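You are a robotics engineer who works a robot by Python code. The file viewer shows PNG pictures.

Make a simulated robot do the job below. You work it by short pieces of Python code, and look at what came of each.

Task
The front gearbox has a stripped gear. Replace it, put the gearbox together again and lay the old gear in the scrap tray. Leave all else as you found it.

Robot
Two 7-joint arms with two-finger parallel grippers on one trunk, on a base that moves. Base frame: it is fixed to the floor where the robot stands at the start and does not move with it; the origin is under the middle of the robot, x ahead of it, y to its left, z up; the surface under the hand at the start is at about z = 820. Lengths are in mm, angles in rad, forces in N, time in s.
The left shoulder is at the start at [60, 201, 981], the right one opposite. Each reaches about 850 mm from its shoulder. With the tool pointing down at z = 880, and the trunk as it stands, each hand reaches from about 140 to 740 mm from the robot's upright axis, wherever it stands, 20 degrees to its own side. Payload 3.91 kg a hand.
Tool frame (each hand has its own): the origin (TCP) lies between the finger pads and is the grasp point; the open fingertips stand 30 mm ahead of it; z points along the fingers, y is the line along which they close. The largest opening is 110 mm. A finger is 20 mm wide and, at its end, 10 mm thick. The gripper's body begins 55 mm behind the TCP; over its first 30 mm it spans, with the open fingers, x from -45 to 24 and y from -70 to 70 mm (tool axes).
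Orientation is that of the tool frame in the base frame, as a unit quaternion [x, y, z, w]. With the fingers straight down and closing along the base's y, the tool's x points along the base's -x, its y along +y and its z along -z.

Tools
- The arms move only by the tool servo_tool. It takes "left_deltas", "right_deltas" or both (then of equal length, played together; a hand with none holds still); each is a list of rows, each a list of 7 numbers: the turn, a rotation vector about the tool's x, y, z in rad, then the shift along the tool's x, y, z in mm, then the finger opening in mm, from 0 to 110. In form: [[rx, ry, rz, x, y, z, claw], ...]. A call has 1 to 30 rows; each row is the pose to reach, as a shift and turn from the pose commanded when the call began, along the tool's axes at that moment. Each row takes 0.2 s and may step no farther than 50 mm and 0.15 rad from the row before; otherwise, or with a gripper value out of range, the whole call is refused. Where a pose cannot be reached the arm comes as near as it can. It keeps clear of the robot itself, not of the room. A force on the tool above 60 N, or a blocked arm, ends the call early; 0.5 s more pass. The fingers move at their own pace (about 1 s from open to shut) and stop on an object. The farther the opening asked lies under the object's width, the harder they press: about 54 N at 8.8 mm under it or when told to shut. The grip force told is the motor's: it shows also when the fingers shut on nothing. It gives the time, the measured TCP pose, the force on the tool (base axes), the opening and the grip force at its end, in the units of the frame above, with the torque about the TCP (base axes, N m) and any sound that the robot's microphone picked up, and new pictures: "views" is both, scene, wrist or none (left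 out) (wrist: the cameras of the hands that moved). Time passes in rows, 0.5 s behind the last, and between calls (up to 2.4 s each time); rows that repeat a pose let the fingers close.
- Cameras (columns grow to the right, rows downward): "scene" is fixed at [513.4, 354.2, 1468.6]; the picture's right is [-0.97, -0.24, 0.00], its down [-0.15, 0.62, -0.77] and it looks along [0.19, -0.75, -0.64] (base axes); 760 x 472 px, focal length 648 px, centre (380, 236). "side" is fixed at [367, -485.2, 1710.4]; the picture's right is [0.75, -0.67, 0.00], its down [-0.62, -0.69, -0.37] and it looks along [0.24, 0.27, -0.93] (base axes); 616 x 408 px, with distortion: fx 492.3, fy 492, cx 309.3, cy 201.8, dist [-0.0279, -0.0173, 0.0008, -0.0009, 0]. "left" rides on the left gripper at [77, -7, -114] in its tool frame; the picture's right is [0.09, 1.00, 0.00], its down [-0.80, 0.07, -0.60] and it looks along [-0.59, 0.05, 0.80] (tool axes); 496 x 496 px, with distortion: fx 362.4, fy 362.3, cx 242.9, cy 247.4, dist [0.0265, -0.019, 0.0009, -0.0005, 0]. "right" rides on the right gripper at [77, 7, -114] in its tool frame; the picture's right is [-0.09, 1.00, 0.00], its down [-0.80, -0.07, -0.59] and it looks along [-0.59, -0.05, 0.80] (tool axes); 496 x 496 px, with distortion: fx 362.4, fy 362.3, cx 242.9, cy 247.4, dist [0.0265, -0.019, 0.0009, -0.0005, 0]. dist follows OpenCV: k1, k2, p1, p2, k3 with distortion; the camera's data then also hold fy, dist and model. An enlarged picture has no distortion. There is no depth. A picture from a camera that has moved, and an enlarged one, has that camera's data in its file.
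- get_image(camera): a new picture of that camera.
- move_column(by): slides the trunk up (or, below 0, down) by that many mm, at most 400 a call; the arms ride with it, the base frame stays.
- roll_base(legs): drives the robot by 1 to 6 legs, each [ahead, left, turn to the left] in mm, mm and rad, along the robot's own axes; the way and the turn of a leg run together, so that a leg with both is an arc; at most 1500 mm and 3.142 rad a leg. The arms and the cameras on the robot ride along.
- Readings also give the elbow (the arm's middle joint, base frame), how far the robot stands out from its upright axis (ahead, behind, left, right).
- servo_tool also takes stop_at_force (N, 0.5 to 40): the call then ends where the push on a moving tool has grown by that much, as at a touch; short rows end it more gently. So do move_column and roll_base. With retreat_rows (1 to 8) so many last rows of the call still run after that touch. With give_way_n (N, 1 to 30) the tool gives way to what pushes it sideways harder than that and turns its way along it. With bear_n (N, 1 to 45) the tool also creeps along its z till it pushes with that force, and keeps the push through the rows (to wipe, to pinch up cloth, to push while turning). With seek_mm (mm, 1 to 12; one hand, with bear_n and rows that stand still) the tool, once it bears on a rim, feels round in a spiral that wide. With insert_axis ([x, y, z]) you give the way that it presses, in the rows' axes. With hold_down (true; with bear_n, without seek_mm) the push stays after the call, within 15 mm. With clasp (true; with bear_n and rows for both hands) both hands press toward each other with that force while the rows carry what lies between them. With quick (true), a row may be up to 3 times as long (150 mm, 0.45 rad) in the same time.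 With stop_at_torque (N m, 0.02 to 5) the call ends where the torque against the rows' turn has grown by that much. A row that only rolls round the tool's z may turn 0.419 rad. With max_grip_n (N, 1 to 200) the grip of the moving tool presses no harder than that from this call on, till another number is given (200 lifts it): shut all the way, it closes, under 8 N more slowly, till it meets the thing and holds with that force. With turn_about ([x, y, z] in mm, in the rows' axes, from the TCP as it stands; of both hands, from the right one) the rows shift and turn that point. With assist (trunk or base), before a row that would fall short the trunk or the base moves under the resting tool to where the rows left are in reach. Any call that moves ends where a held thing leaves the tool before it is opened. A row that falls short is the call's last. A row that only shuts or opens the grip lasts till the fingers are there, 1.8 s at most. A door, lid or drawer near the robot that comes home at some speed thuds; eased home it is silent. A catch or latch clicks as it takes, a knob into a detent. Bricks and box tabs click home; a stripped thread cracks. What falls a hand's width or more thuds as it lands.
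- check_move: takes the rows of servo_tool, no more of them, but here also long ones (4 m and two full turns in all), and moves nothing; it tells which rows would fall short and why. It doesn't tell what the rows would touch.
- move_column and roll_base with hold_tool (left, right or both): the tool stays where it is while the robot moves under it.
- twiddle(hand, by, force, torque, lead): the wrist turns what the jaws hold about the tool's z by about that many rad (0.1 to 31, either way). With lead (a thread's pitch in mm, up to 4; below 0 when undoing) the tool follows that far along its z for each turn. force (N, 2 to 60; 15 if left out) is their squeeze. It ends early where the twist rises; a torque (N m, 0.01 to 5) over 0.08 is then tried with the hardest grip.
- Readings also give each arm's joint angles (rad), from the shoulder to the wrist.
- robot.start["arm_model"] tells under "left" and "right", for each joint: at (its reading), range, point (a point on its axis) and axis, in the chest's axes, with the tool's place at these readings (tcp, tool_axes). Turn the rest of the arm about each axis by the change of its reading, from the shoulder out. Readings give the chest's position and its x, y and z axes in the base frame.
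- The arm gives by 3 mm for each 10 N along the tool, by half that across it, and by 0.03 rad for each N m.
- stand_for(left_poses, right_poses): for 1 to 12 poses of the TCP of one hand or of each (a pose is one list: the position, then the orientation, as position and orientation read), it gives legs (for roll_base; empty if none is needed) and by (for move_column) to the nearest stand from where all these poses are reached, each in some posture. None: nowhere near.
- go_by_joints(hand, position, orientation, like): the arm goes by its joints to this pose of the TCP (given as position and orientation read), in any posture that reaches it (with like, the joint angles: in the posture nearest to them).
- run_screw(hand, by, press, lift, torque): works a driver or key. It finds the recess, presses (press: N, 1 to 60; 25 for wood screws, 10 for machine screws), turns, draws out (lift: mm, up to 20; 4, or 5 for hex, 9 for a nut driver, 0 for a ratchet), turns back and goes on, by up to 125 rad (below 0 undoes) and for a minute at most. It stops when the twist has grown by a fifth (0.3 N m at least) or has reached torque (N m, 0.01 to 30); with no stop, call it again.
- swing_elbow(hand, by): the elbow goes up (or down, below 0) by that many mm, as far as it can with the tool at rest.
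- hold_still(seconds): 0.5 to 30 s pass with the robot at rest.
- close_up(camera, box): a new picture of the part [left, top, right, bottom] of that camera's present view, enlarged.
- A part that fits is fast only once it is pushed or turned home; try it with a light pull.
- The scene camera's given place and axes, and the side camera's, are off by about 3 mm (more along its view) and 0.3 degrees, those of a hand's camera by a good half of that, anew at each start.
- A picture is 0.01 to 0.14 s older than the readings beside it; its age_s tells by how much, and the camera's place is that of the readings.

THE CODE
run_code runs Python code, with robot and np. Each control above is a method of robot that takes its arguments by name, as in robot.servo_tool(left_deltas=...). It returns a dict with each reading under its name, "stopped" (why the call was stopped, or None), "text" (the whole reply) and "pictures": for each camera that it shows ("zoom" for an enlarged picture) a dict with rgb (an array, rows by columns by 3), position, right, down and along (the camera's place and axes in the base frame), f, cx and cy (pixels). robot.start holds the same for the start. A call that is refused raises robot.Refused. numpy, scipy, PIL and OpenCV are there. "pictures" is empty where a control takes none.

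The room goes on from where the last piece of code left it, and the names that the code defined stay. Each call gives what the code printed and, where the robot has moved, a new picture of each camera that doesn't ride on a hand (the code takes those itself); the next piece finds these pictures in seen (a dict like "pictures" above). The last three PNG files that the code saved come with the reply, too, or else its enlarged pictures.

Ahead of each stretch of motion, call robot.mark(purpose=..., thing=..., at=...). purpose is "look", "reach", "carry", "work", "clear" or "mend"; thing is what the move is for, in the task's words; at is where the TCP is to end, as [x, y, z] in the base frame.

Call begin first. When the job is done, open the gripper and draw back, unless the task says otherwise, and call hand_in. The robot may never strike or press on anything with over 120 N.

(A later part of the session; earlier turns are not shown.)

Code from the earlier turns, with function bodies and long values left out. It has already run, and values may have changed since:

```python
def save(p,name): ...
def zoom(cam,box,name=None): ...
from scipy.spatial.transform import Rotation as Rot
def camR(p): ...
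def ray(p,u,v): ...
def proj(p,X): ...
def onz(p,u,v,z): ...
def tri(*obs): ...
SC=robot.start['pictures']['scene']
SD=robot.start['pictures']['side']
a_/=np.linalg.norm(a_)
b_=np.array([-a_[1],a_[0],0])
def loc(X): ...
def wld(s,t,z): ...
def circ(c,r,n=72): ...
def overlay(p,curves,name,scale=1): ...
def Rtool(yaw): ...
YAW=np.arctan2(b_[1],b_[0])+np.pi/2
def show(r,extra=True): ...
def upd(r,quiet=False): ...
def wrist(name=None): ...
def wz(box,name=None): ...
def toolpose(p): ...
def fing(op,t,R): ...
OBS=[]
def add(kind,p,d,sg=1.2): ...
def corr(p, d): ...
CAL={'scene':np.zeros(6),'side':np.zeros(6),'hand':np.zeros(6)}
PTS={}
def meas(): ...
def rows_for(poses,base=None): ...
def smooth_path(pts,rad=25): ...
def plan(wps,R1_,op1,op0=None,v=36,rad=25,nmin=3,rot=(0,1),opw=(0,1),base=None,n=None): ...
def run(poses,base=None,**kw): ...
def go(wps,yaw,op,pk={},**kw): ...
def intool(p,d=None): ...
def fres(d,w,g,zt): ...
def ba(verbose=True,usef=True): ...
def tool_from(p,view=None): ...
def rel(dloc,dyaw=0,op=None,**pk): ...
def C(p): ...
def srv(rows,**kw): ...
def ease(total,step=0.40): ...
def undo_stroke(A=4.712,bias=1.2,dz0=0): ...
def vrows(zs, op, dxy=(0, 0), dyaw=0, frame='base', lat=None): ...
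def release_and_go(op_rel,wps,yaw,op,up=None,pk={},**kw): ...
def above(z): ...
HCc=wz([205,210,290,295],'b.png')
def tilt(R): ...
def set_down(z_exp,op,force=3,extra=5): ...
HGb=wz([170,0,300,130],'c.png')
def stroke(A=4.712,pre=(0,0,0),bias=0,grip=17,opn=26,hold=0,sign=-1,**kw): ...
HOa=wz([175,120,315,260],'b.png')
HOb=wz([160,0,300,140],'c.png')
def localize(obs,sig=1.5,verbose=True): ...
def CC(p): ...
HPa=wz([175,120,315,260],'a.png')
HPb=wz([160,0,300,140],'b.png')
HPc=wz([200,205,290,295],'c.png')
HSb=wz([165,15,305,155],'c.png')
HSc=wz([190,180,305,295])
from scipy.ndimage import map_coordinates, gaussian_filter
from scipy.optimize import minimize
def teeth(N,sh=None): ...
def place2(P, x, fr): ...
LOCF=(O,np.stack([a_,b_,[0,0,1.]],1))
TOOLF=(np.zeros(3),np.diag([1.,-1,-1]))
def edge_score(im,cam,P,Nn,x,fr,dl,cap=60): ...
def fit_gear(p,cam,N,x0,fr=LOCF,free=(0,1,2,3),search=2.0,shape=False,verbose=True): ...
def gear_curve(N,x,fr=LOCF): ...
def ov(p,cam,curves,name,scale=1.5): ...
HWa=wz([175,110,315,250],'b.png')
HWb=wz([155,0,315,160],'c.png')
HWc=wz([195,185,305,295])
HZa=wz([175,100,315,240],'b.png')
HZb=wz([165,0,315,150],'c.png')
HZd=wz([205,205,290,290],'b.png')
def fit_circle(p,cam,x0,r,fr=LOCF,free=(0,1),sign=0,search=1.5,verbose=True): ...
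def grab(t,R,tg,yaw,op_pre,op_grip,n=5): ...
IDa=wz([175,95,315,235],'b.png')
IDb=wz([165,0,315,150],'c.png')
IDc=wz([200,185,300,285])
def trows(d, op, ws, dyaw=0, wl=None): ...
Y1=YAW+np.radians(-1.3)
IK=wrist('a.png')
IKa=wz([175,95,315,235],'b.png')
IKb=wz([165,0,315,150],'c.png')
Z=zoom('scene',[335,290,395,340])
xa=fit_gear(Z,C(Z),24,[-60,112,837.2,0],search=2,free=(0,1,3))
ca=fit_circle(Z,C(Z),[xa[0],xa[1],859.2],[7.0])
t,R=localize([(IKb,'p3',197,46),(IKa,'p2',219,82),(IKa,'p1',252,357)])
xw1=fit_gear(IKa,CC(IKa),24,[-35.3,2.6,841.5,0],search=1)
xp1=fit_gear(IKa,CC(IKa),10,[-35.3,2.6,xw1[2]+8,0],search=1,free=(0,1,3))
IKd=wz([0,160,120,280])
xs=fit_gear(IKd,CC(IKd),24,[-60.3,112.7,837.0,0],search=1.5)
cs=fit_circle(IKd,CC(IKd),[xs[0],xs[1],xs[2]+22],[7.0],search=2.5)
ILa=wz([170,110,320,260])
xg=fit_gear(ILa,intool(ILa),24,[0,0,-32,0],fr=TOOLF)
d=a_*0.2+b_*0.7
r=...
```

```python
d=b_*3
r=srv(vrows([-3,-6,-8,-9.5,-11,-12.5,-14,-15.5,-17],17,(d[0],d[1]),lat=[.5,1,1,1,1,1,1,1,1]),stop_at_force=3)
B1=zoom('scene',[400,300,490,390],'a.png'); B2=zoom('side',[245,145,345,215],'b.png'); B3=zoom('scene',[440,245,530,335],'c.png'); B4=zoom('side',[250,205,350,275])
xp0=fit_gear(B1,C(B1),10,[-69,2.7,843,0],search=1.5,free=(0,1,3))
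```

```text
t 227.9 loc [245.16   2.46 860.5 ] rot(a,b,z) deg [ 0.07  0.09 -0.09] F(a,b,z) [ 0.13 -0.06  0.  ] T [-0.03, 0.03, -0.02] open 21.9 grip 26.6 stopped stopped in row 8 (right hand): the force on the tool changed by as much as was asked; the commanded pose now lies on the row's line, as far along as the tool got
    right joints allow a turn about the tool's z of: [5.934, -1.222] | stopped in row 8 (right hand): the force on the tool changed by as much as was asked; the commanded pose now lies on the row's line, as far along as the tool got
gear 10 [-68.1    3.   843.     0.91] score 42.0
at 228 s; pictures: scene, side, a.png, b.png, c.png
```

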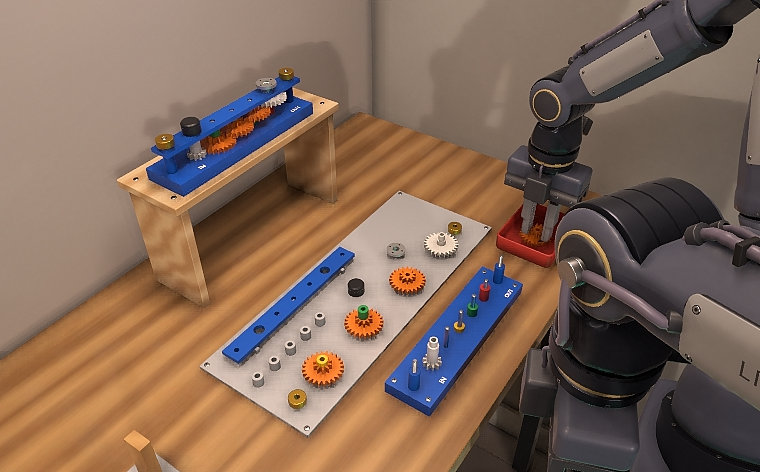

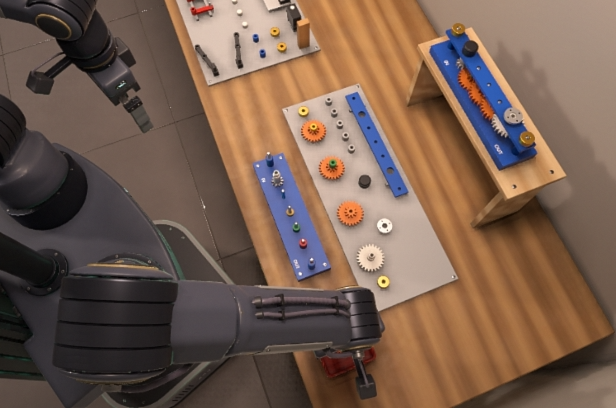

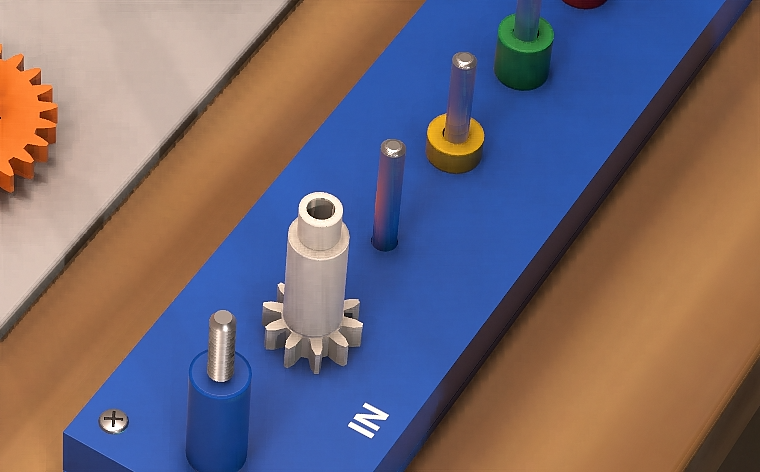

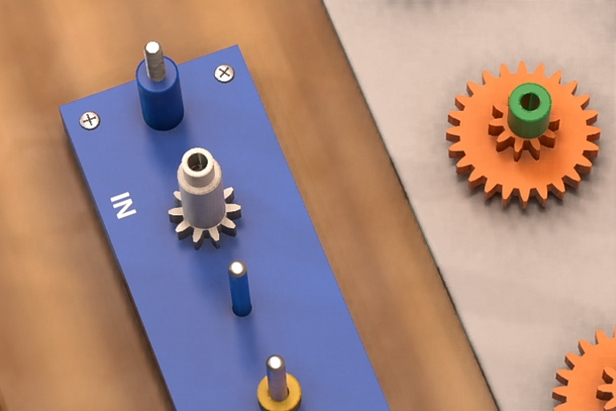

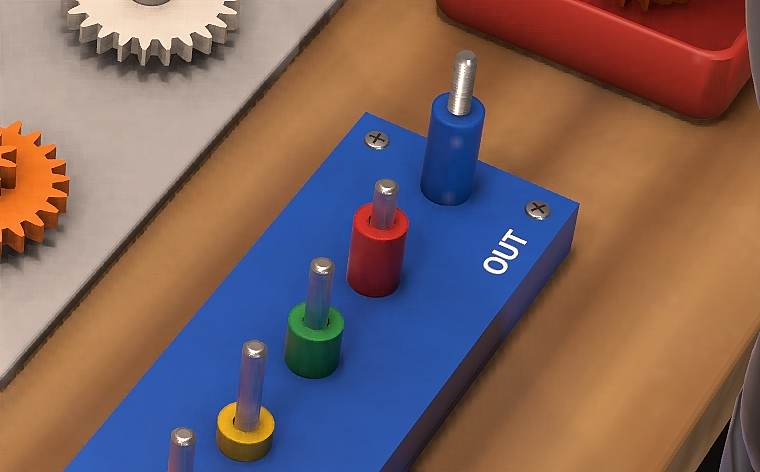

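```python
robot.mark(purpose='reach',thing='spare gear',at=list(wld(-60,112.6,869.5)))
YS=YAW+np.radians(1.35)
r=release_and_go(31,[above(940),wld(-60,112.6,935),wld(-60,112.6,893)],YS,24,pk=dict(rad=[45,35],opw=(0.4,0.8)))
IN_=wrist(); INa=wz([170,100,320,250]); 
t,R=tool_from(IN_); print(loc(t),tilt(R))
xs=fit_gear(INa,intool(INa),24,[0,0,-56,0],fr=TOOLF,search=4); cs=fit_circle(INa,intool(INa),[xs[0]+.5,xs[1]+1.2,xs[2]+22],[7.0],fr=TOOLF); print(cs[:2]-xs[:2])
def tcirc(c,r): return place2(circ([0,0,0],r)[:,:2],np.r_[c[:3],0],TOOLF)
ov(INa,intool(INa),[gear_curve(24,xs,TOOLF),tcirc(cs,7)],'a.png'); zoom('scene',[480,180,580,280],'c.png');
```

```text
t 232.6 loc [-59.17 114.17 893.3 ] rot(a,b,z) deg [-0.2  -0.28  1.3 ] F(a,b,z) [-0.63 -0.88  0.3 ] T [0.02, 0.01, 0.02] open 24.5 grip 0.1 stopped None
    right joints allow a turn about the tool's z of: [4.712, -2.269]
[-57.01 112.37 893.87] [-0.21 -0.38  1.47]
gear 24 [ -2.19  -1.51 -56.17  -7.49] score 30.2
circle [7.0] [ -1.46  -0.47 -34.17] score 38.4
[0.73 1.04]
at 233 s; pictures: scene, side, a.png, c.png
```

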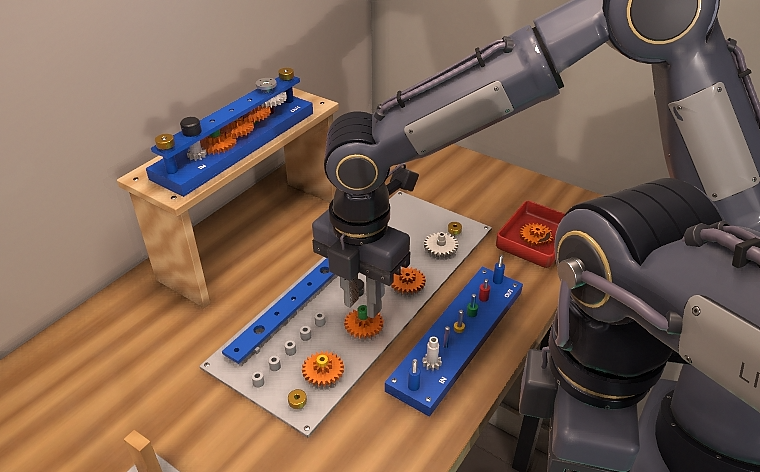

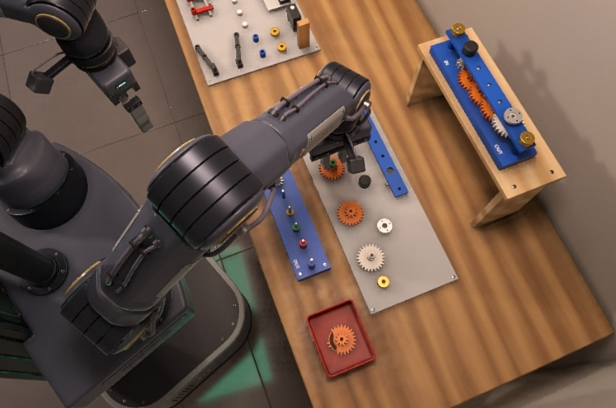

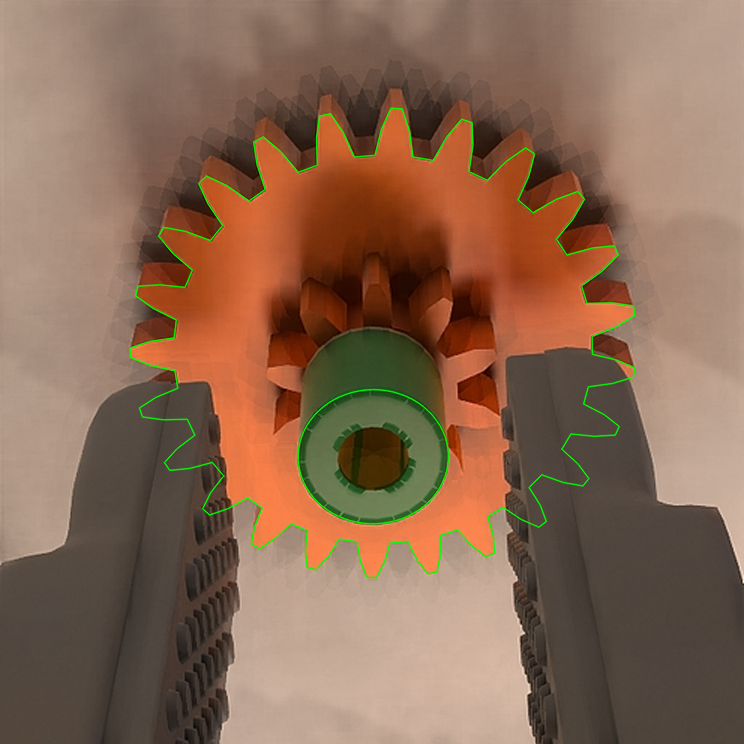

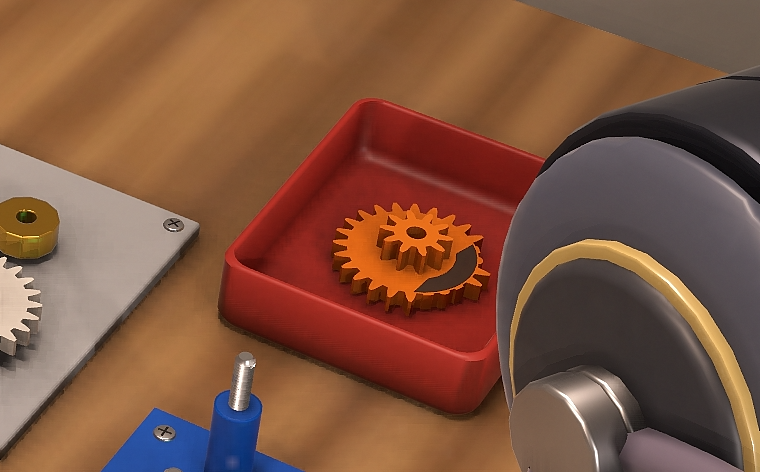

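```python
robot.mark(purpose='mend',thing='green spacer',at=list(wld(-60,112.6,879)))
r=srv(trows([-2.2,-2.0,-14.5],24,[.25,.65,.93,1]))
IO=wrist(); IOa=wz([170,100,320,250]); 
xs=fit_gear(IOa,intool(IOa),24,[0,0.4,-41.7,0],fr=TOOLF,search=2); cs=fit_circle(IOa,intool(IOa),[xs[0]+.5,xs[1]+1.2,xs[2]+22],[7.0],fr=TOOLF); print(cs[:2]-xs[:2])
```

```text
t 233.8 loc [-63.96 113.56 878.2 ] rot(a,b,z) deg [-0.04 -0.25  1.3 ] F(a,b,z) [ 1.09 -0.34  0.6 ] T [-0.02, -0.03, 0.01] open 24.5 grip 0.1 stopped None
    right joints allow a turn about the tool's z of: [4.712, -2.269]
gear 24 [  2.22  -1.02 -40.82  -7.43] score 21.6
circle [7.0] [  2.93   0.07 -18.82] score 40.8
[0.71 1.08]
at 234 s; pictures: scene, side, 336_zoom.png
```

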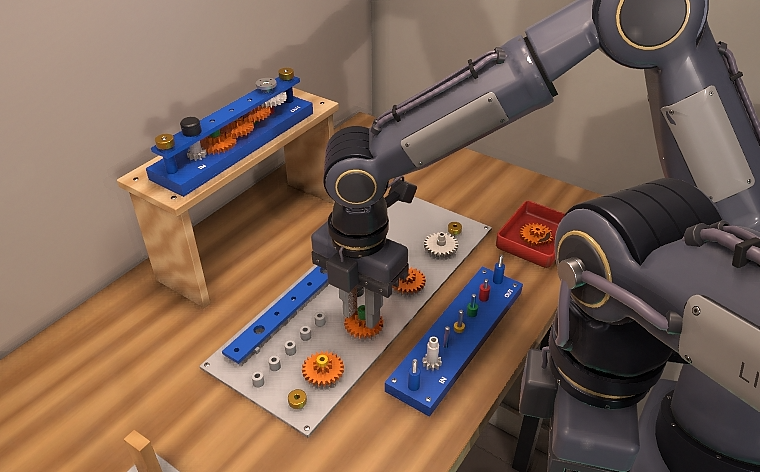

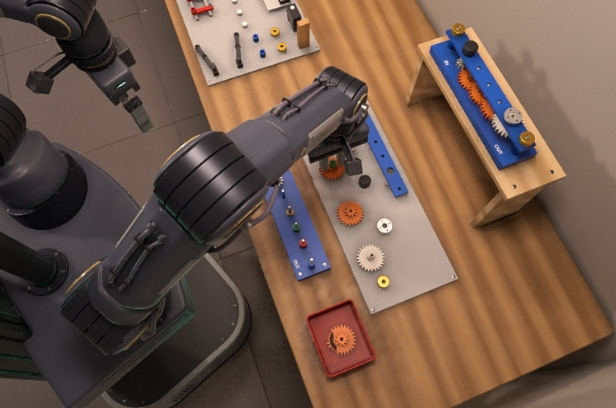

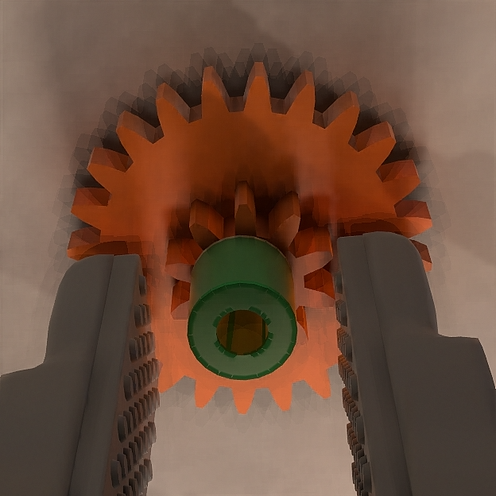

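```python
r=srv(trows([2.0,-1.5,0.8],19.5,[.6,1]))
IP=wrist(); IPa=wz([170,100,320,250]); 
xs=fit_gear(IPa,intool(IPa),24,[0,0.4,-41.7,0],fr=TOOLF,search=2); cs=fit_circle(IPa,intool(IPa),[xs[0]+.5,xs[1]+1.2,xs[2]+22],[7.0],fr=TOOLF); print(cs[:2]-xs[:2])
if 0.0<xs[1]<1.1:
    w=14+2*(xs[1]-0.2)+0.2
    r=srv([[0,0,0,0,0,0,max(w,14.5)]])
    IP=wrist(); IPa=wz([170,100,320,250]); 
    xs=fit_gear(IPa,intool(IPa),24,xs,fr=TOOLF,search=1); cs=fit_circle(IPa,intool(IPa),[xs[0]+.5,xs[1]+.5,xs[2]+22],[7.0],fr=TOOLF); print(cs[:2]-xs[:2])
ov(IPa,intool(IPa),[gear_curve(24,xs,TOOLF),tcirc(cs,7)],'a.png')
```

```text
t 234.7 loc [-60.34 109.57 877.4 ] rot(a,b,z) deg [0.16 0.03 1.3 ] F(a,b,z) [-0.76  0.89 -0.7 ] T [-0.01, 0.02, -0.01] open 19.8 grip 0.0 stopped None
    right joints allow a turn about the tool's z of: [4.712, -2.269]
gear 24 [  0.33   1.3  -41.8    7.44] score 25.0
circle [7.0] [  0.95   2.48 -19.8 ] score 38.4
[0.62 1.18]
at 235 s; pictures: scene, side, a.png
```

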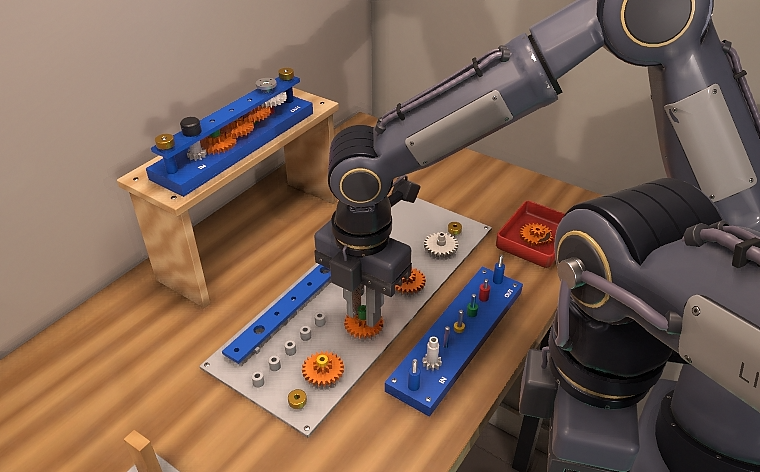

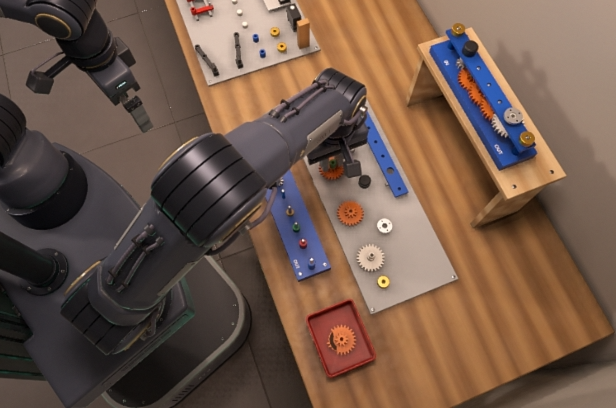

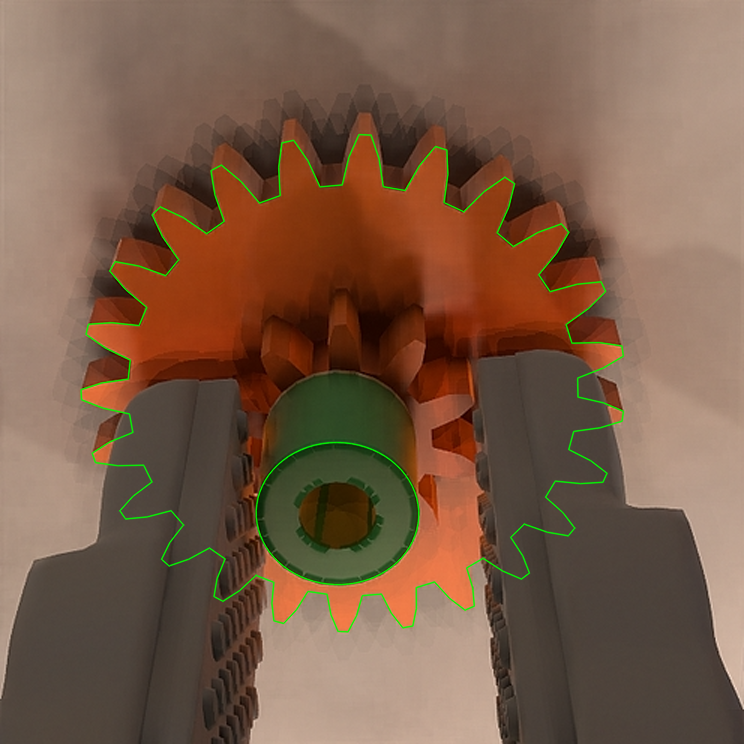

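```python
r=srv([[0,0,0,0,0,0,16.4]])
IP=wrist(); IPa=wz([170,100,320,250]); 
xs=fit_gear(IPa,intool(IPa),24,xs,fr=TOOLF,search=1); cs=fit_circle(IPa,intool(IPa),[xs[0]+.5,xs[1]+.2,xs[2]+22],[7.0],fr=TOOLF); print(cs[:2]-xs[:2])
ov(IPa,intool(IPa),[gear_curve(24,xs,TOOLF),tcirc(cs,7)],'a.png')
```

```text
t 235.4 loc [-59.87 109.75 877.7 ] rot(a,b,z) deg [0.16 0.03 1.3 ] F(a,b,z) [0.02 0.22 0.6 ] T [0.0, 0.0, -0.01] open 16.5 grip 0.0 stopped None
    right_mean force: [0.32, -0.02, -0.03] | right joints allow a turn about the tool's z of: [4.712, -2.269]
gear 24 [ -0.16   1.21 -42.31   7.44] score 25.3
circle [7.0] [  0.21  -0.11 -20.31] score 38.6
[ 0.37 -1.32]
at 235 s; pictures: scene, side, a.png
```

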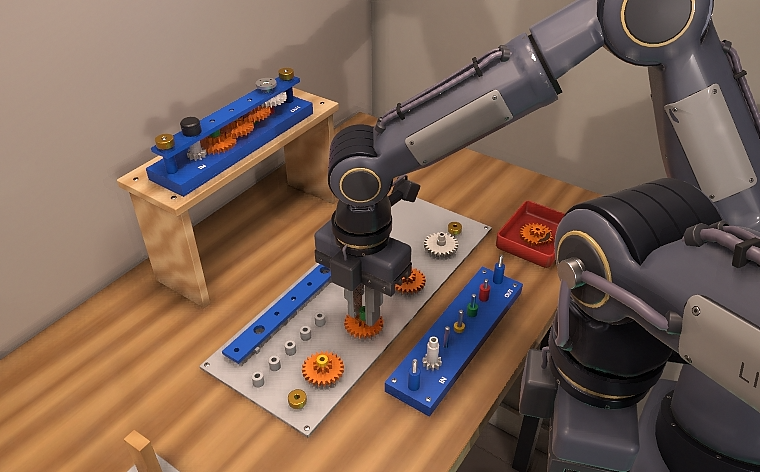

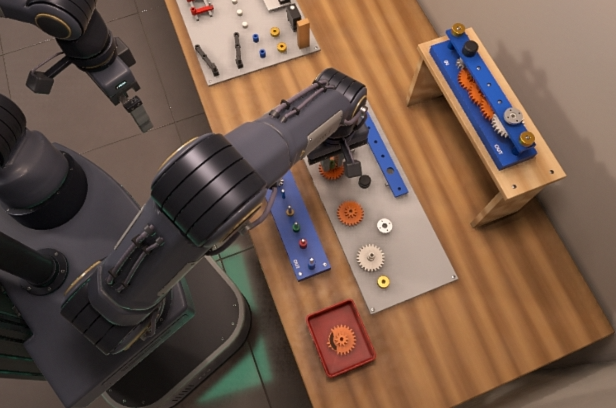

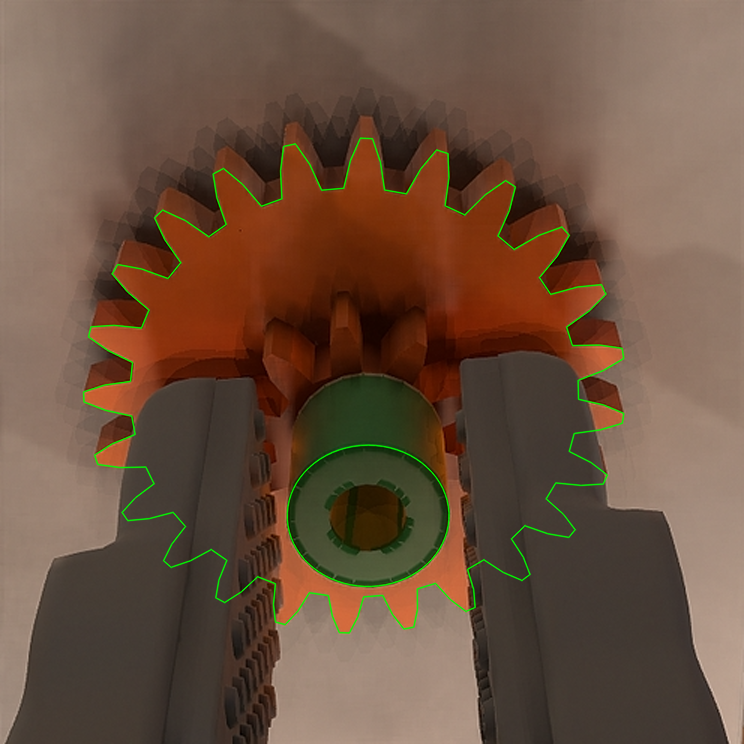

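```python
r=srv(trows([0,2.0,0],16.4,[.3,.6,.85,1],wl=[.3,.6,.85,1]))
IP=wrist(); IPa=wz([170,100,320,250]); 
xs=fit_gear(IPa,intool(IPa),24,[xs[0],xs[1]-2,xs[2],0],fr=TOOLF,search=1.5); cs=fit_circle(IPa,intool(IPa),[xs[0]+.5,xs[1]-.3,xs[2]+22],[7.0],fr=TOOLF); print(cs[:2]-xs[:2])
ov(IPa,intool(IPa),[gear_curve(24,xs,TOOLF),tcirc(cs,7)],'a.png')
```

```text
t 236.3 loc [-61.26 113.18 877.9 ] rot(a,b,z) deg [0.16 0.03 1.3 ] F(a,b,z) [ 0.46 -0.36  1.3 ] T [0.0, 0.0, 0.0] open 16.5 grip 0.1 stopped None
    right joints allow a turn about the tool's z of: [4.712, -2.269]
gear 24 [  0.15  -0.09 -42.18   7.46] score 26.3
circle [7.0] [  0.55  -1.16 -20.18] score 39.3
[ 0.4  -1.07]
at 236 s; pictures: scene, side, a.png
```

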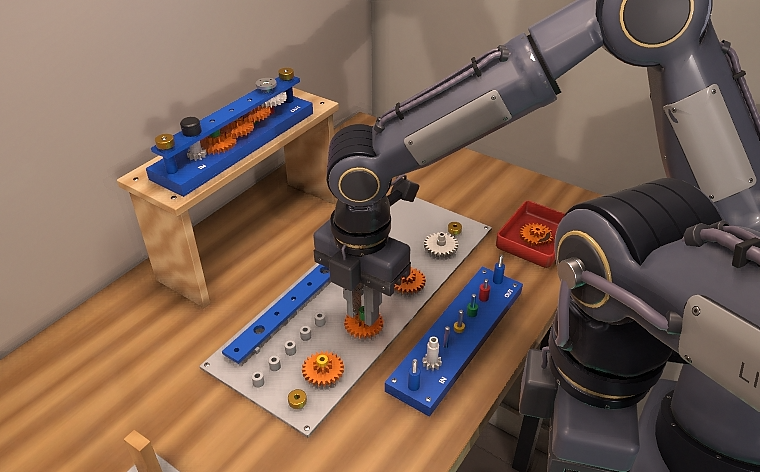

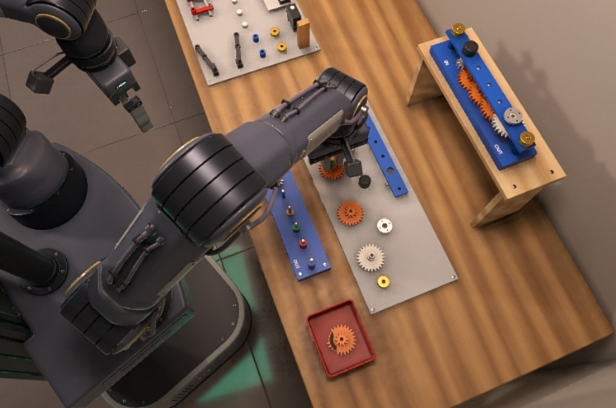

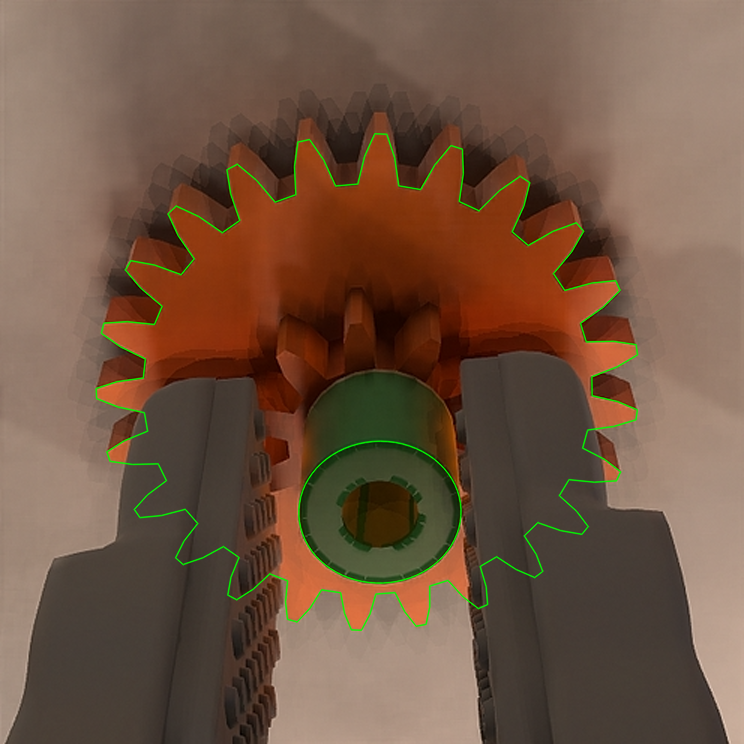

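```python
r=srv(trows([0,0.9,0],16.4,[.5,1],wl=[.5,1]))
IP=wrist(); IPa=wz([170,100,320,250]); 
xs=fit_gear(IPa,intool(IPa),24,[xs[0],xs[1]-1,xs[2],0],fr=TOOLF,search=1.5); cs=fit_circle(IPa,intool(IPa),[xs[0]+.5,xs[1],xs[2]+22],[7.0],fr=TOOLF); print(cs[:2]-xs[:2])
ov(IPa,intool(IPa),[gear_curve(24,xs,TOOLF),tcirc(cs,7)],'a.png')
```

```text
t 237.0 loc [-60.85 114.39 878.6 ] rot(a,b,z) deg [0.16 0.03 1.3 ] F(a,b,z) [1.29 0.27 0.6 ] T [-0.01, -0.02, -0.02] open 16.5 grip 0.0 stopped None
    right joints allow a turn about the tool's z of: [4.712, -2.269]
gear 24 [  0.37  -1.92 -42.01   7.44] score 25.9
circle [7.0] [  0.49  -1.16 -20.01] score 39.2
[0.12 0.75]
at 237 s; pictures: scene, side, a.png
```

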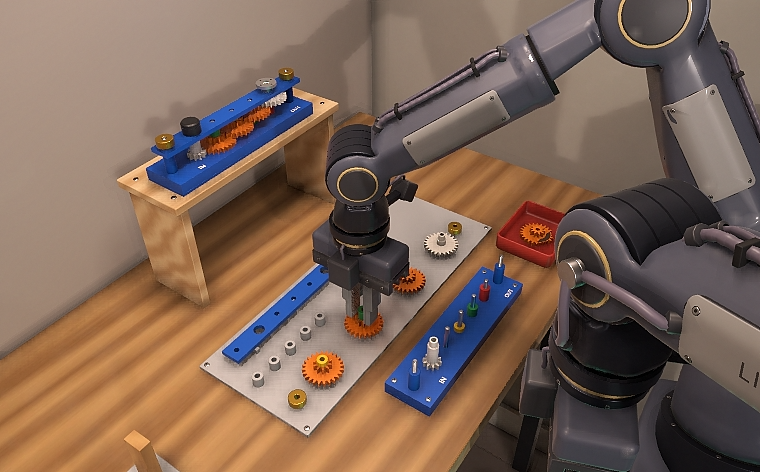

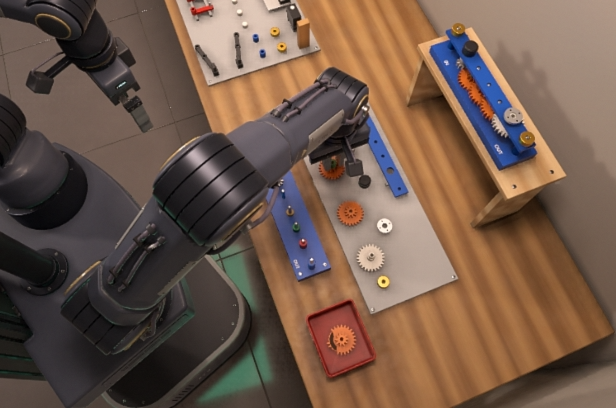

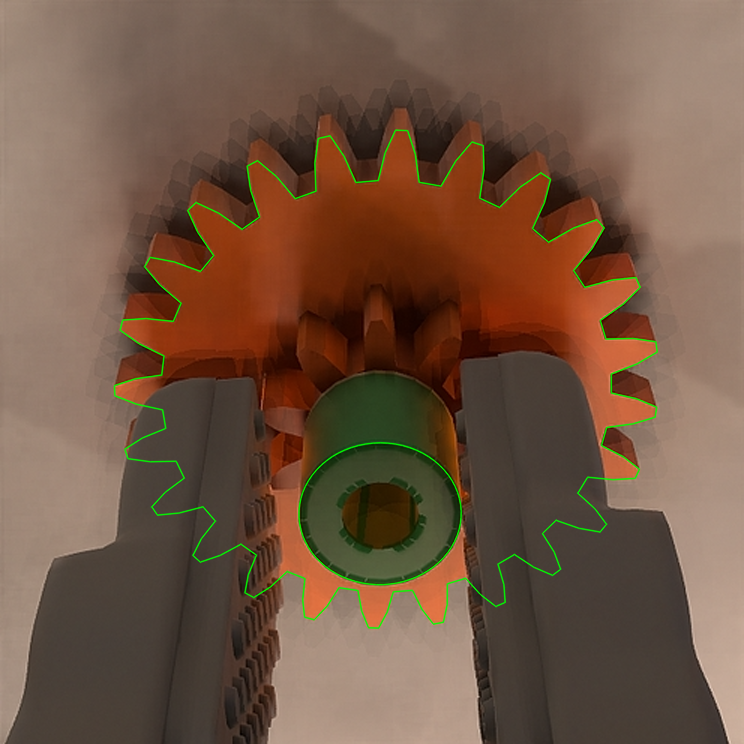

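```python
robot.mark(purpose='reach',thing='spare gear',at=list(wld(-60,112.6,869.5)))
rows=[[0,0,0,0,0,0,30]]+trows([0.2,-1.7,-9.5],30,[.35,.8,1]); rows.append(rows[-1][:6]+[0])
r=srv(rows,max_grip_n=7)
IQ=wrist(); IQa=wz([170,110,320,260]); 
xs=fit_gear(IQa,intool(IQa),24,[0,0,-32.5,0],fr=TOOLF,search=2); cs=fit_circle(IQa,intool(IQa),[xs[0],xs[1]+.5,xs[2]+22],[7.0],fr=TOOLF); print(cs[:2]-xs[:2])
ov(IQa,intool(IQa),[gear_curve(24,xs,TOOLF),tcirc(cs,7)],'a.png')
```

```text
t 240.5 loc [-60.9  113.09 868.3 ] rot(a,b,z) deg [ 0.15 -0.38  1.3 ] F(a,b,z) [-0.17 -0.7   1.2 ] T [-0.01, -0.01, -0.04] open 22.0 grip 14.5 stopped stopped in row 5 (right hand): the held thing left the tool; the commanded pose is now the measured one
    right joints allow a turn about the tool's z of: [4.712, -2.269] | stopped in row 5 (right hand): the held thing left the tool; the commanded pose is now the measured one
gear 24 [  0.02   0.18 -32.5   -7.48] score 18.5
circle [7.0] [  0.01   0.83 -10.5 ] score 42.2
[-0.01  0.64]
at 241 s; pictures: scene, side, a.png
```

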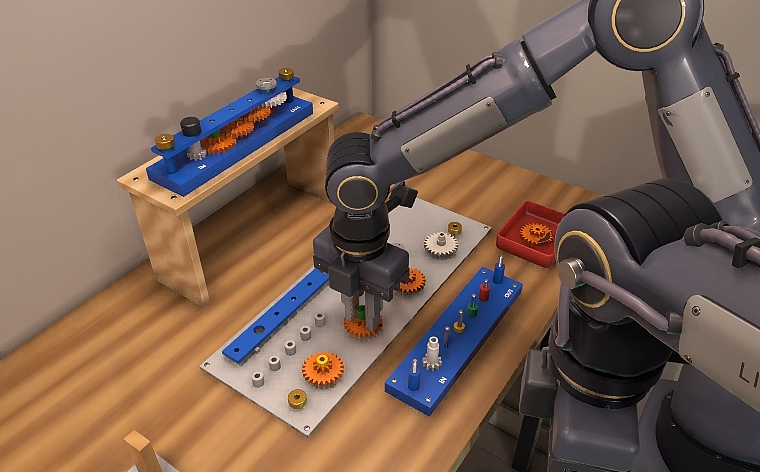

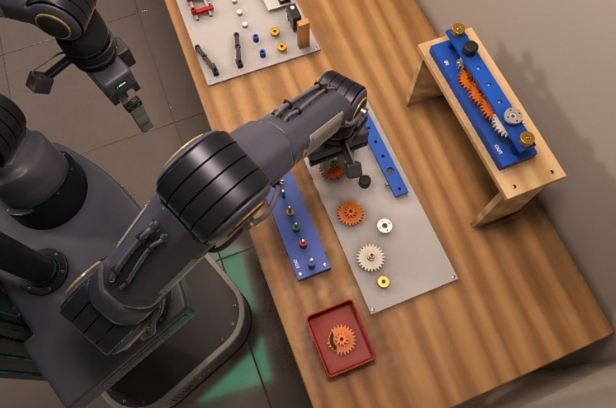

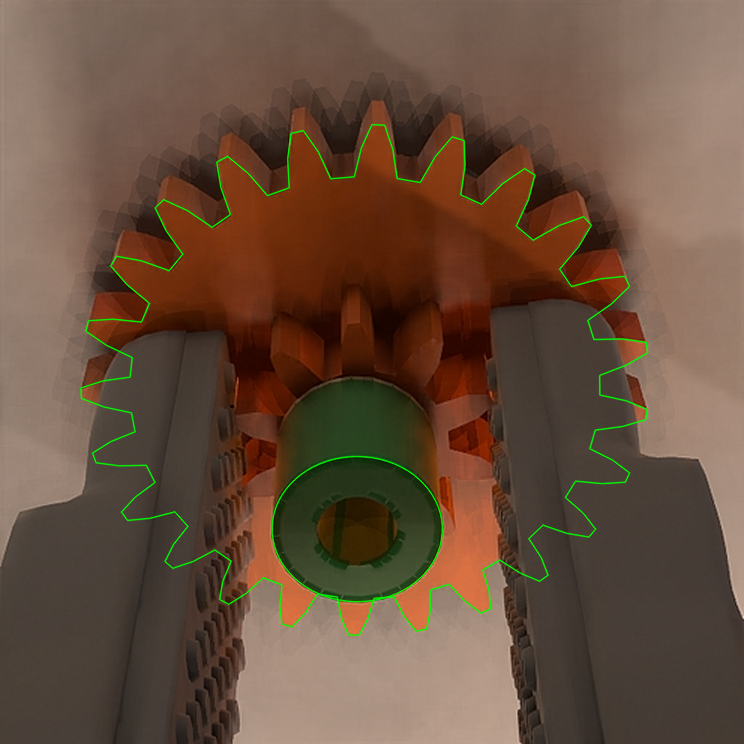

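```python
OBS[:]=[o for o in OBS if o[2] not in ('p1','p2','p3','p4') or not o[0].startswith('h') or o[0] in ('h1','h2','h9')]
add('hC',HCc,dict(p3=(235,138),p2=(260,409)),2); add('hG',HGb,dict(p1=(247,381),p2=(214,27)),2)
add('hO',HOa,dict(p2=(245,250),p1=(265,454))); add('hO',HOb,dict(p3=(272,412),p4=(240,72)))
add('hP',HPa,dict(p2=(239,285))); add('hP',HPc,dict(p1=(266,316))); add('hP',HPb,dict(p3=(262,423),p4=(222,34)))
add('hS',HSb,dict(scrD=(71,179),scrC=(429,143),sOUT=(245,298))); add('hS',HSc,dict(p3=(384/1.5,400/1.5)))
add('hW',HWb,dict(sOUT=(170,13))); add('hW',HWa,dict(p4=(209,37),p3=(257,293))); add('hW',HWc,dict(p2=(424/1.5,440/1.5)))
add('hZ',HZb,dict(p4=(253,33))); add('hZ',HZa,dict(p3=(244,49),p2=(251,323))); add('hZ',HZd,dict(p1=(246,274)))
add('hD',IDb,dict(p3=(195,34))); add('hD',IDa,dict(p2=(210,68),p1=(238,345))); add('hD',IDc,dict(scrA=(127/1.5,723/1.5)))
add('hK',IKb,dict(p3=(197,46))); add('hK',IKa,dict(p2=(219,82),p1=(252,357)))
add('scene',B3,dict(p4=(387,185),p3=(323,263),p2=(255,346),p1=(184,434),scrD=(377,137),sOUT=(466,56)))
add('side',B2,dict(p1=(237,268),p2=(275,363),sIN=(152,48)))
ba(False)
for k in ('sIN','p1','p2','p3','p4','sOUT','scrA','scrB','scrC','scrD'): print(k,loc(PTS[k]))
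print(np.degrees(CAL['hand'][:3]),CAL['hand'][3:])
robot.mark(purpose='carry',thing='spare gear with green spacer',at=list(wld(-34.7,2.7,874)))
p0,R0_=meas(); YI=YAW+np.radians(-0.4)
poses=[(p0,R0_,16)]+plan([above(942),wld(-33.7,2.7,942),wld(-33.7,2.7,915)],Rtool(YI),16,op0=16,rad=[35,22],v=22)
r=run(poses,max_grip_n=200)
IR=wrist('c.png'); IRa=wz([170,110,320,260],'a.png'); IRb=wz([165,0,315,150],'b.png'); IRc=wz([200,205,290,295])
```

```text
sIN [-110.21    2.79  884.44]
p1 [-34.42   2.78 870.9 ]
p2 [ -0.04   2.78 870.7 ]
p3 [ 34.4    2.79 870.78]
p4 [ 68.78   2.82 870.64]
sOUT [110.18   2.81 884.43]
scrA [-116.32   26.79  837.77]
scrB [-116.29  -21.38  837.19]
scrC [116.28 -21.32 837.97]
scrD [116.33  26.75 838.03]
[-0.12 -0.   -0.03] [-0.39 -0.19 -2.11]
t 243.9 loc [-32.1    3.67 915.  ] rot(a,b,z) deg [-0.32 -0.06 -0.25] F(a,b,z) [ 0.64 -0.29  0.1 ] T [0.0, 0.01, 0.01] open 21.5 grip 31.3 stopped None
    right joints allow a turn about the tool's z of: [4.887, -2.269]
at 244 s; pictures: scene, side, c.png, a.png, b.png
```

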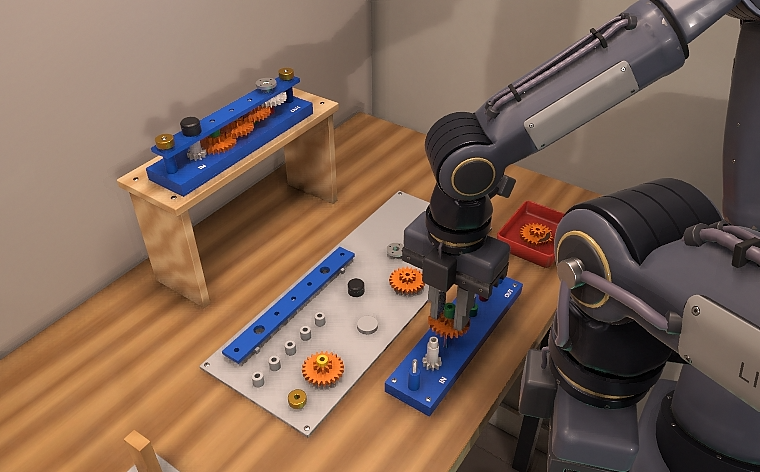

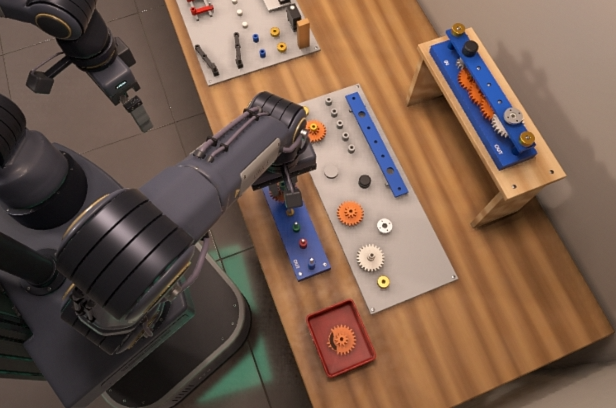

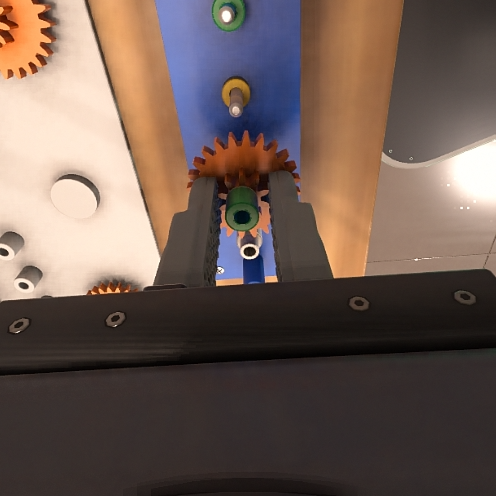

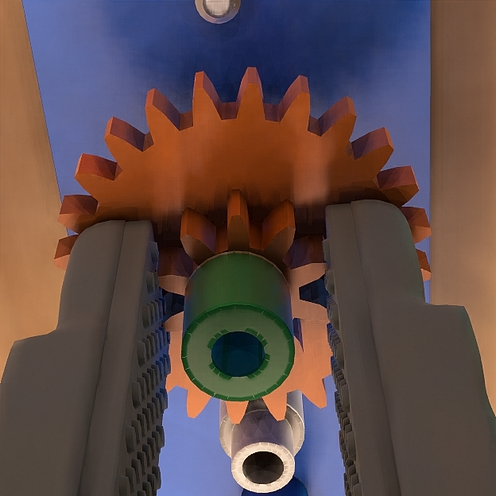

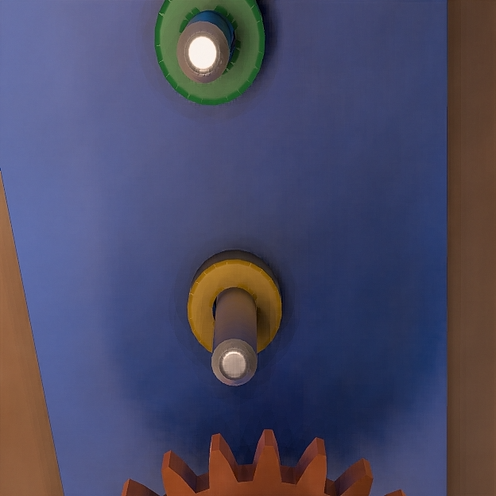

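```python
for k,s_ in (('p1',-34.42),('p2',-0.02),('p3',34.38),('p4',68.78)): PTS[k]=wld(s_,2.79,870.75)
def find_pin(p,cam,name,search=3.0):
    X=loc(PTS[name]); rgb=np.asarray(p['rgb']).astype(float); im=gaussian_filter(rgb,(1,1,0))
    th=np.linspace(0,2*np.pi,48,endpoint=False); Nn=np.c_[np.cos(th),np.sin(th)]
    top=name.startswith('s'); rf=1.85 if top else 1.7
    def sc(x,y):
        def samp(r,dz): 
            uv=proj(cam,place2(Nn*r,[x,y,X[2]+dz,0],LOCF)); return np.stack([map_coordinates(im[...,k],[uv[:,1],uv[:,0]],order=1,mode='nearest') for k in range(3)],1)
        e1=(samp(rf-0.3,0)-samp(rf+0.3,0)).sum(1); e2=np.abs(samp(2.75,-1.3)-samp(3.25,-1.3)).sum(1)
        return np.mean(np.tanh(e1/120))+0.7*np.mean(np.tanh(e2/120))
    g=np.arange(-search,search+.01,0.3); b=max(((X[0]+dx,X[1]+dy) for dx in g for dy in g),key=lambda v:sc(*v))
    s=minimize(lambda v:-sc(*v),b,method='Nelder-Mead',options=dict(initial_simplex=np.array([b,(b[0]+.2,b[1]),(b[0],b[1]+.2)]),xatol=.005,fatol=1e-4))
    uv=proj(cam,wld(s.x[0],s.x[1],X[2])); return uv,-s.fun
for nm in ('p3','p2'): print(nm,find_pin(IRb,C(IRb),nm))
print(find_pin(IKa,C(IKa),'p1'),find_pin(IKa,C(IKa),'p2'),find_pin(HSb,C(HSb),'sOUT'))
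t,R=localize([(IRb,'p3',202,52),(IRb,'p2',233,363)])
xg=fit_gear(IRa,intool(IRa),24,[0,0.2,-32.5,0],fr=TOOLF,search=1); cs=fit_circle(IRa,intool(IRa),[xg[0],xg[1]+.5,xg[2]+22],[7.0],fr=TOOLF); print(cs[:2]-xg[:2])
def tl(x): return np.array([x[0],-x[1],-x[2]])
print('gear top centre',loc(t+R@tl(xg)))
Z=zoom('scene',[415,290,495,360]); xa=fit_gear(Z,C(Z),24,[-33,3,882.5,0],search=2,free=(0,1,3)); ov(Z,C(Z),[gear_curve(24,xa)],'a.png',1.2)
hub=fit_circle(IRc,CC(IRc),[-68.8,2.8,882],[5.0,3.4],free=(0,1)); ov(IRc,CC(IRc),[circ(wld(*hub),5),[PTS['scrA']]],'b.png')
```

```text
p3 (array([202.15,  52.72]), np.float64(1.3980716022999053))
p2 (array([233.94, 363.86]), np.float64(1.3366863881097557))
(array([251.41, 358.29]), np.float64(1.3857875109761446)) (array([219.04,  82.48]), np.float64(1.319555810725178)) (array([245.5, 296.8]), np.float64(1.2751397977179735))
TCP [-32.63   2.36 915.78] tilt [-0.31 -0.1  -0.05] res [ 0.3 -0.1  0.3  0.2] d [0.79 0.16 0.07]
gear 24 [  0.22   0.13 -32.1   -7.48] score 23.6
circle [7.0] [  0.29   0.82 -10.1 ] score 40.6
[0.07 0.69]
gear top centre [-32.35   2.32 883.68]
gear 24 [-35.91   0.72 882.5    7.26] score 15.4
circle [5.0, 3.4] [-68.1    2.35 882.  ] score 56.5
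at 244 s; pictures: a.png, b.png
```

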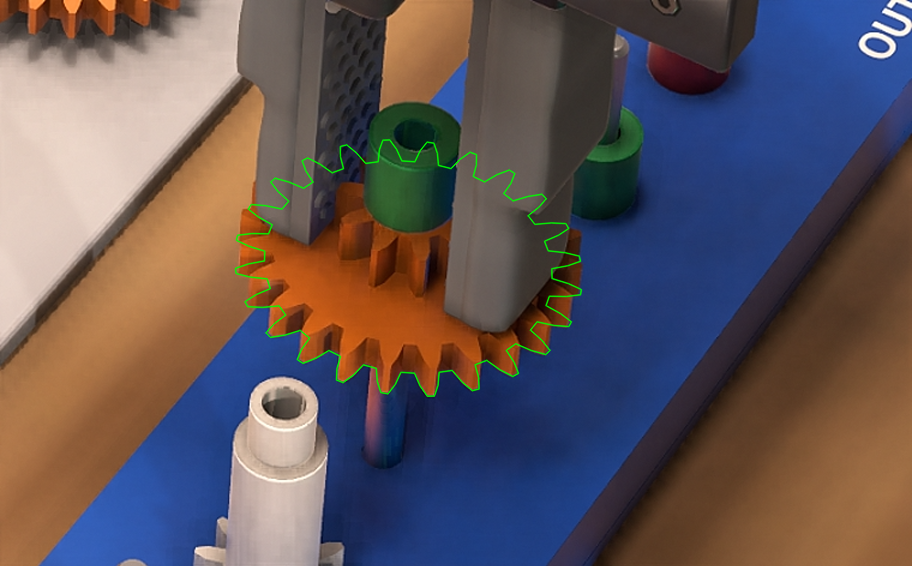

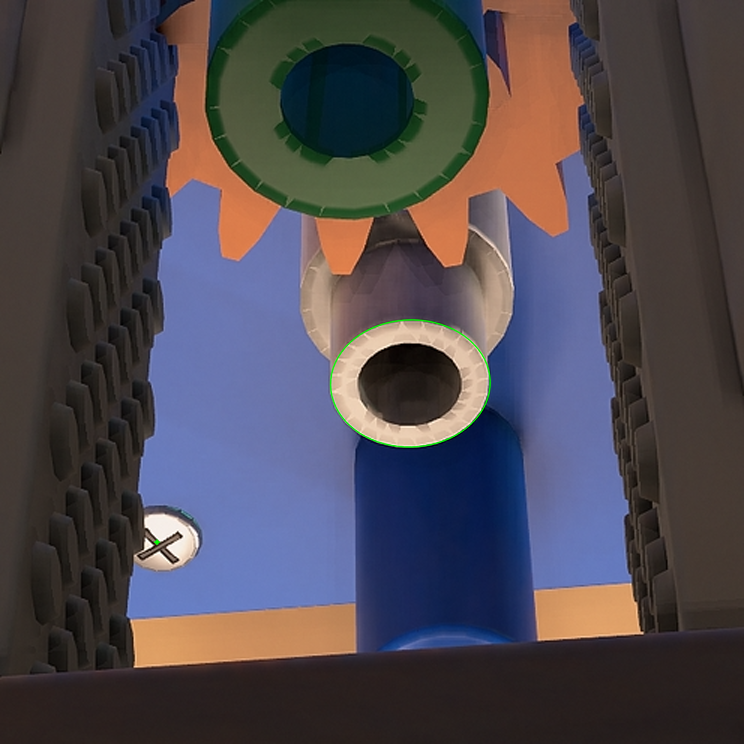

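```python
def insert_rows(t,R,dloc,zs,op,dyaw=0,lat=None,level=True):
    # shift (a,b) in the first rows, then straight down by zs; levels the tool on the way
    Rr=Rot.from_matrix(R); e=(Rr*Rtool(YAW).inv()).as_rotvec(); y=YAW+e[2]+dyaw
    rv=(Rr.inv()*Rtool(y)).as_rotvec() if level else np.array([0,0,-dyaw]); out=[]
    piv=np.array([0,0,35.])
    for i,z in enumerate(zs):
        w=(lat[i] if lat is not None and i<len(lat) else 1.0)
        d=Rr.inv().apply(a_*dloc[0]*w+b_*dloc[1]*w+np.array([0,0,z]))+piv-Rot.from_rotvec(rv*w).apply(piv)
        out.append(list(rv*w)+list(d)+[op])
    return out
robot.mark(purpose='carry',thing='spare gear with green spacer',at=list(wld(-34.6,2.6,874)))
r=srv(insert_rows(t,R,(-2.0,0.3),[-1.5,-3,-5,-7,-9,-11,-14,-17,-20,-22,-24,-26],16,lat=[.6,1]),stop_at_force=6)
IS=wrist(); ISa=wz([170,110,320,260],'a.png'); ISb=wz([165,0,315,150]); ISc=wz([200,185,300,285],'b.png'); Z=zoom('scene',[415,300,495,370],'c.png')
def autoloc(*pairs):
    obs=[]
    for p,nm in pairs:
        uv,sc=find_pin(p,C(p),nm)
        if sc>0.9: obs.append((p,nm,uv[0],uv[1]))
        else: print('weak',nm,sc)
    return localize(obs)
t,R=autoloc((ISb,'p3'),(ISb,'p2'))
xg=fit_gear(ISa,CC(ISa),24,[-34.4,2.8,loc(t)[2]-32.2,0],search=1); xp0=fit_gear(Z,C(Z),10,[-68.5,2.8,843,0],search=1.5,free=(0,1,3)); print('mesh',xg[3]/15+xp0[3]/36)
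```

```text
t 245.9 loc [-35.8    4.42 907.9 ] rot(a,b,z) deg [ 0.25 -0.04 -0.19] F(a,b,z) [-0.05 -0.44 -0.2 ] T [0.0, 0.01, 0.01] open 21.5 grip 31.3 stopped stopped in row 7 (right hand): the force on the tool changed by as much as was asked; the commanded pose now lies on the row's line, as far along as the tool got
    right joints allow a turn about the tool's z of: [4.887, -2.269] | stopped in row 7 (right hand): the force on the tool changed by as much as was asked; the commanded pose now lies on the row's line, as far along as the tool got
TCP [-34.55   4.19 909.12] tilt [ 0.29 -0.23 -0.15] res [ 0.2  0.4 -0.2 -0.4] d [-0.02  0.11  0.21]
gear 24 [-32.81   1.52 877.87  -0.16] score 14.8
gear 10 [-68.07   3.   843.     0.77] score 35.1
mesh 0.010840871105710194
at 246 s; pictures: scene, side, a.png, b.png, c.png
```

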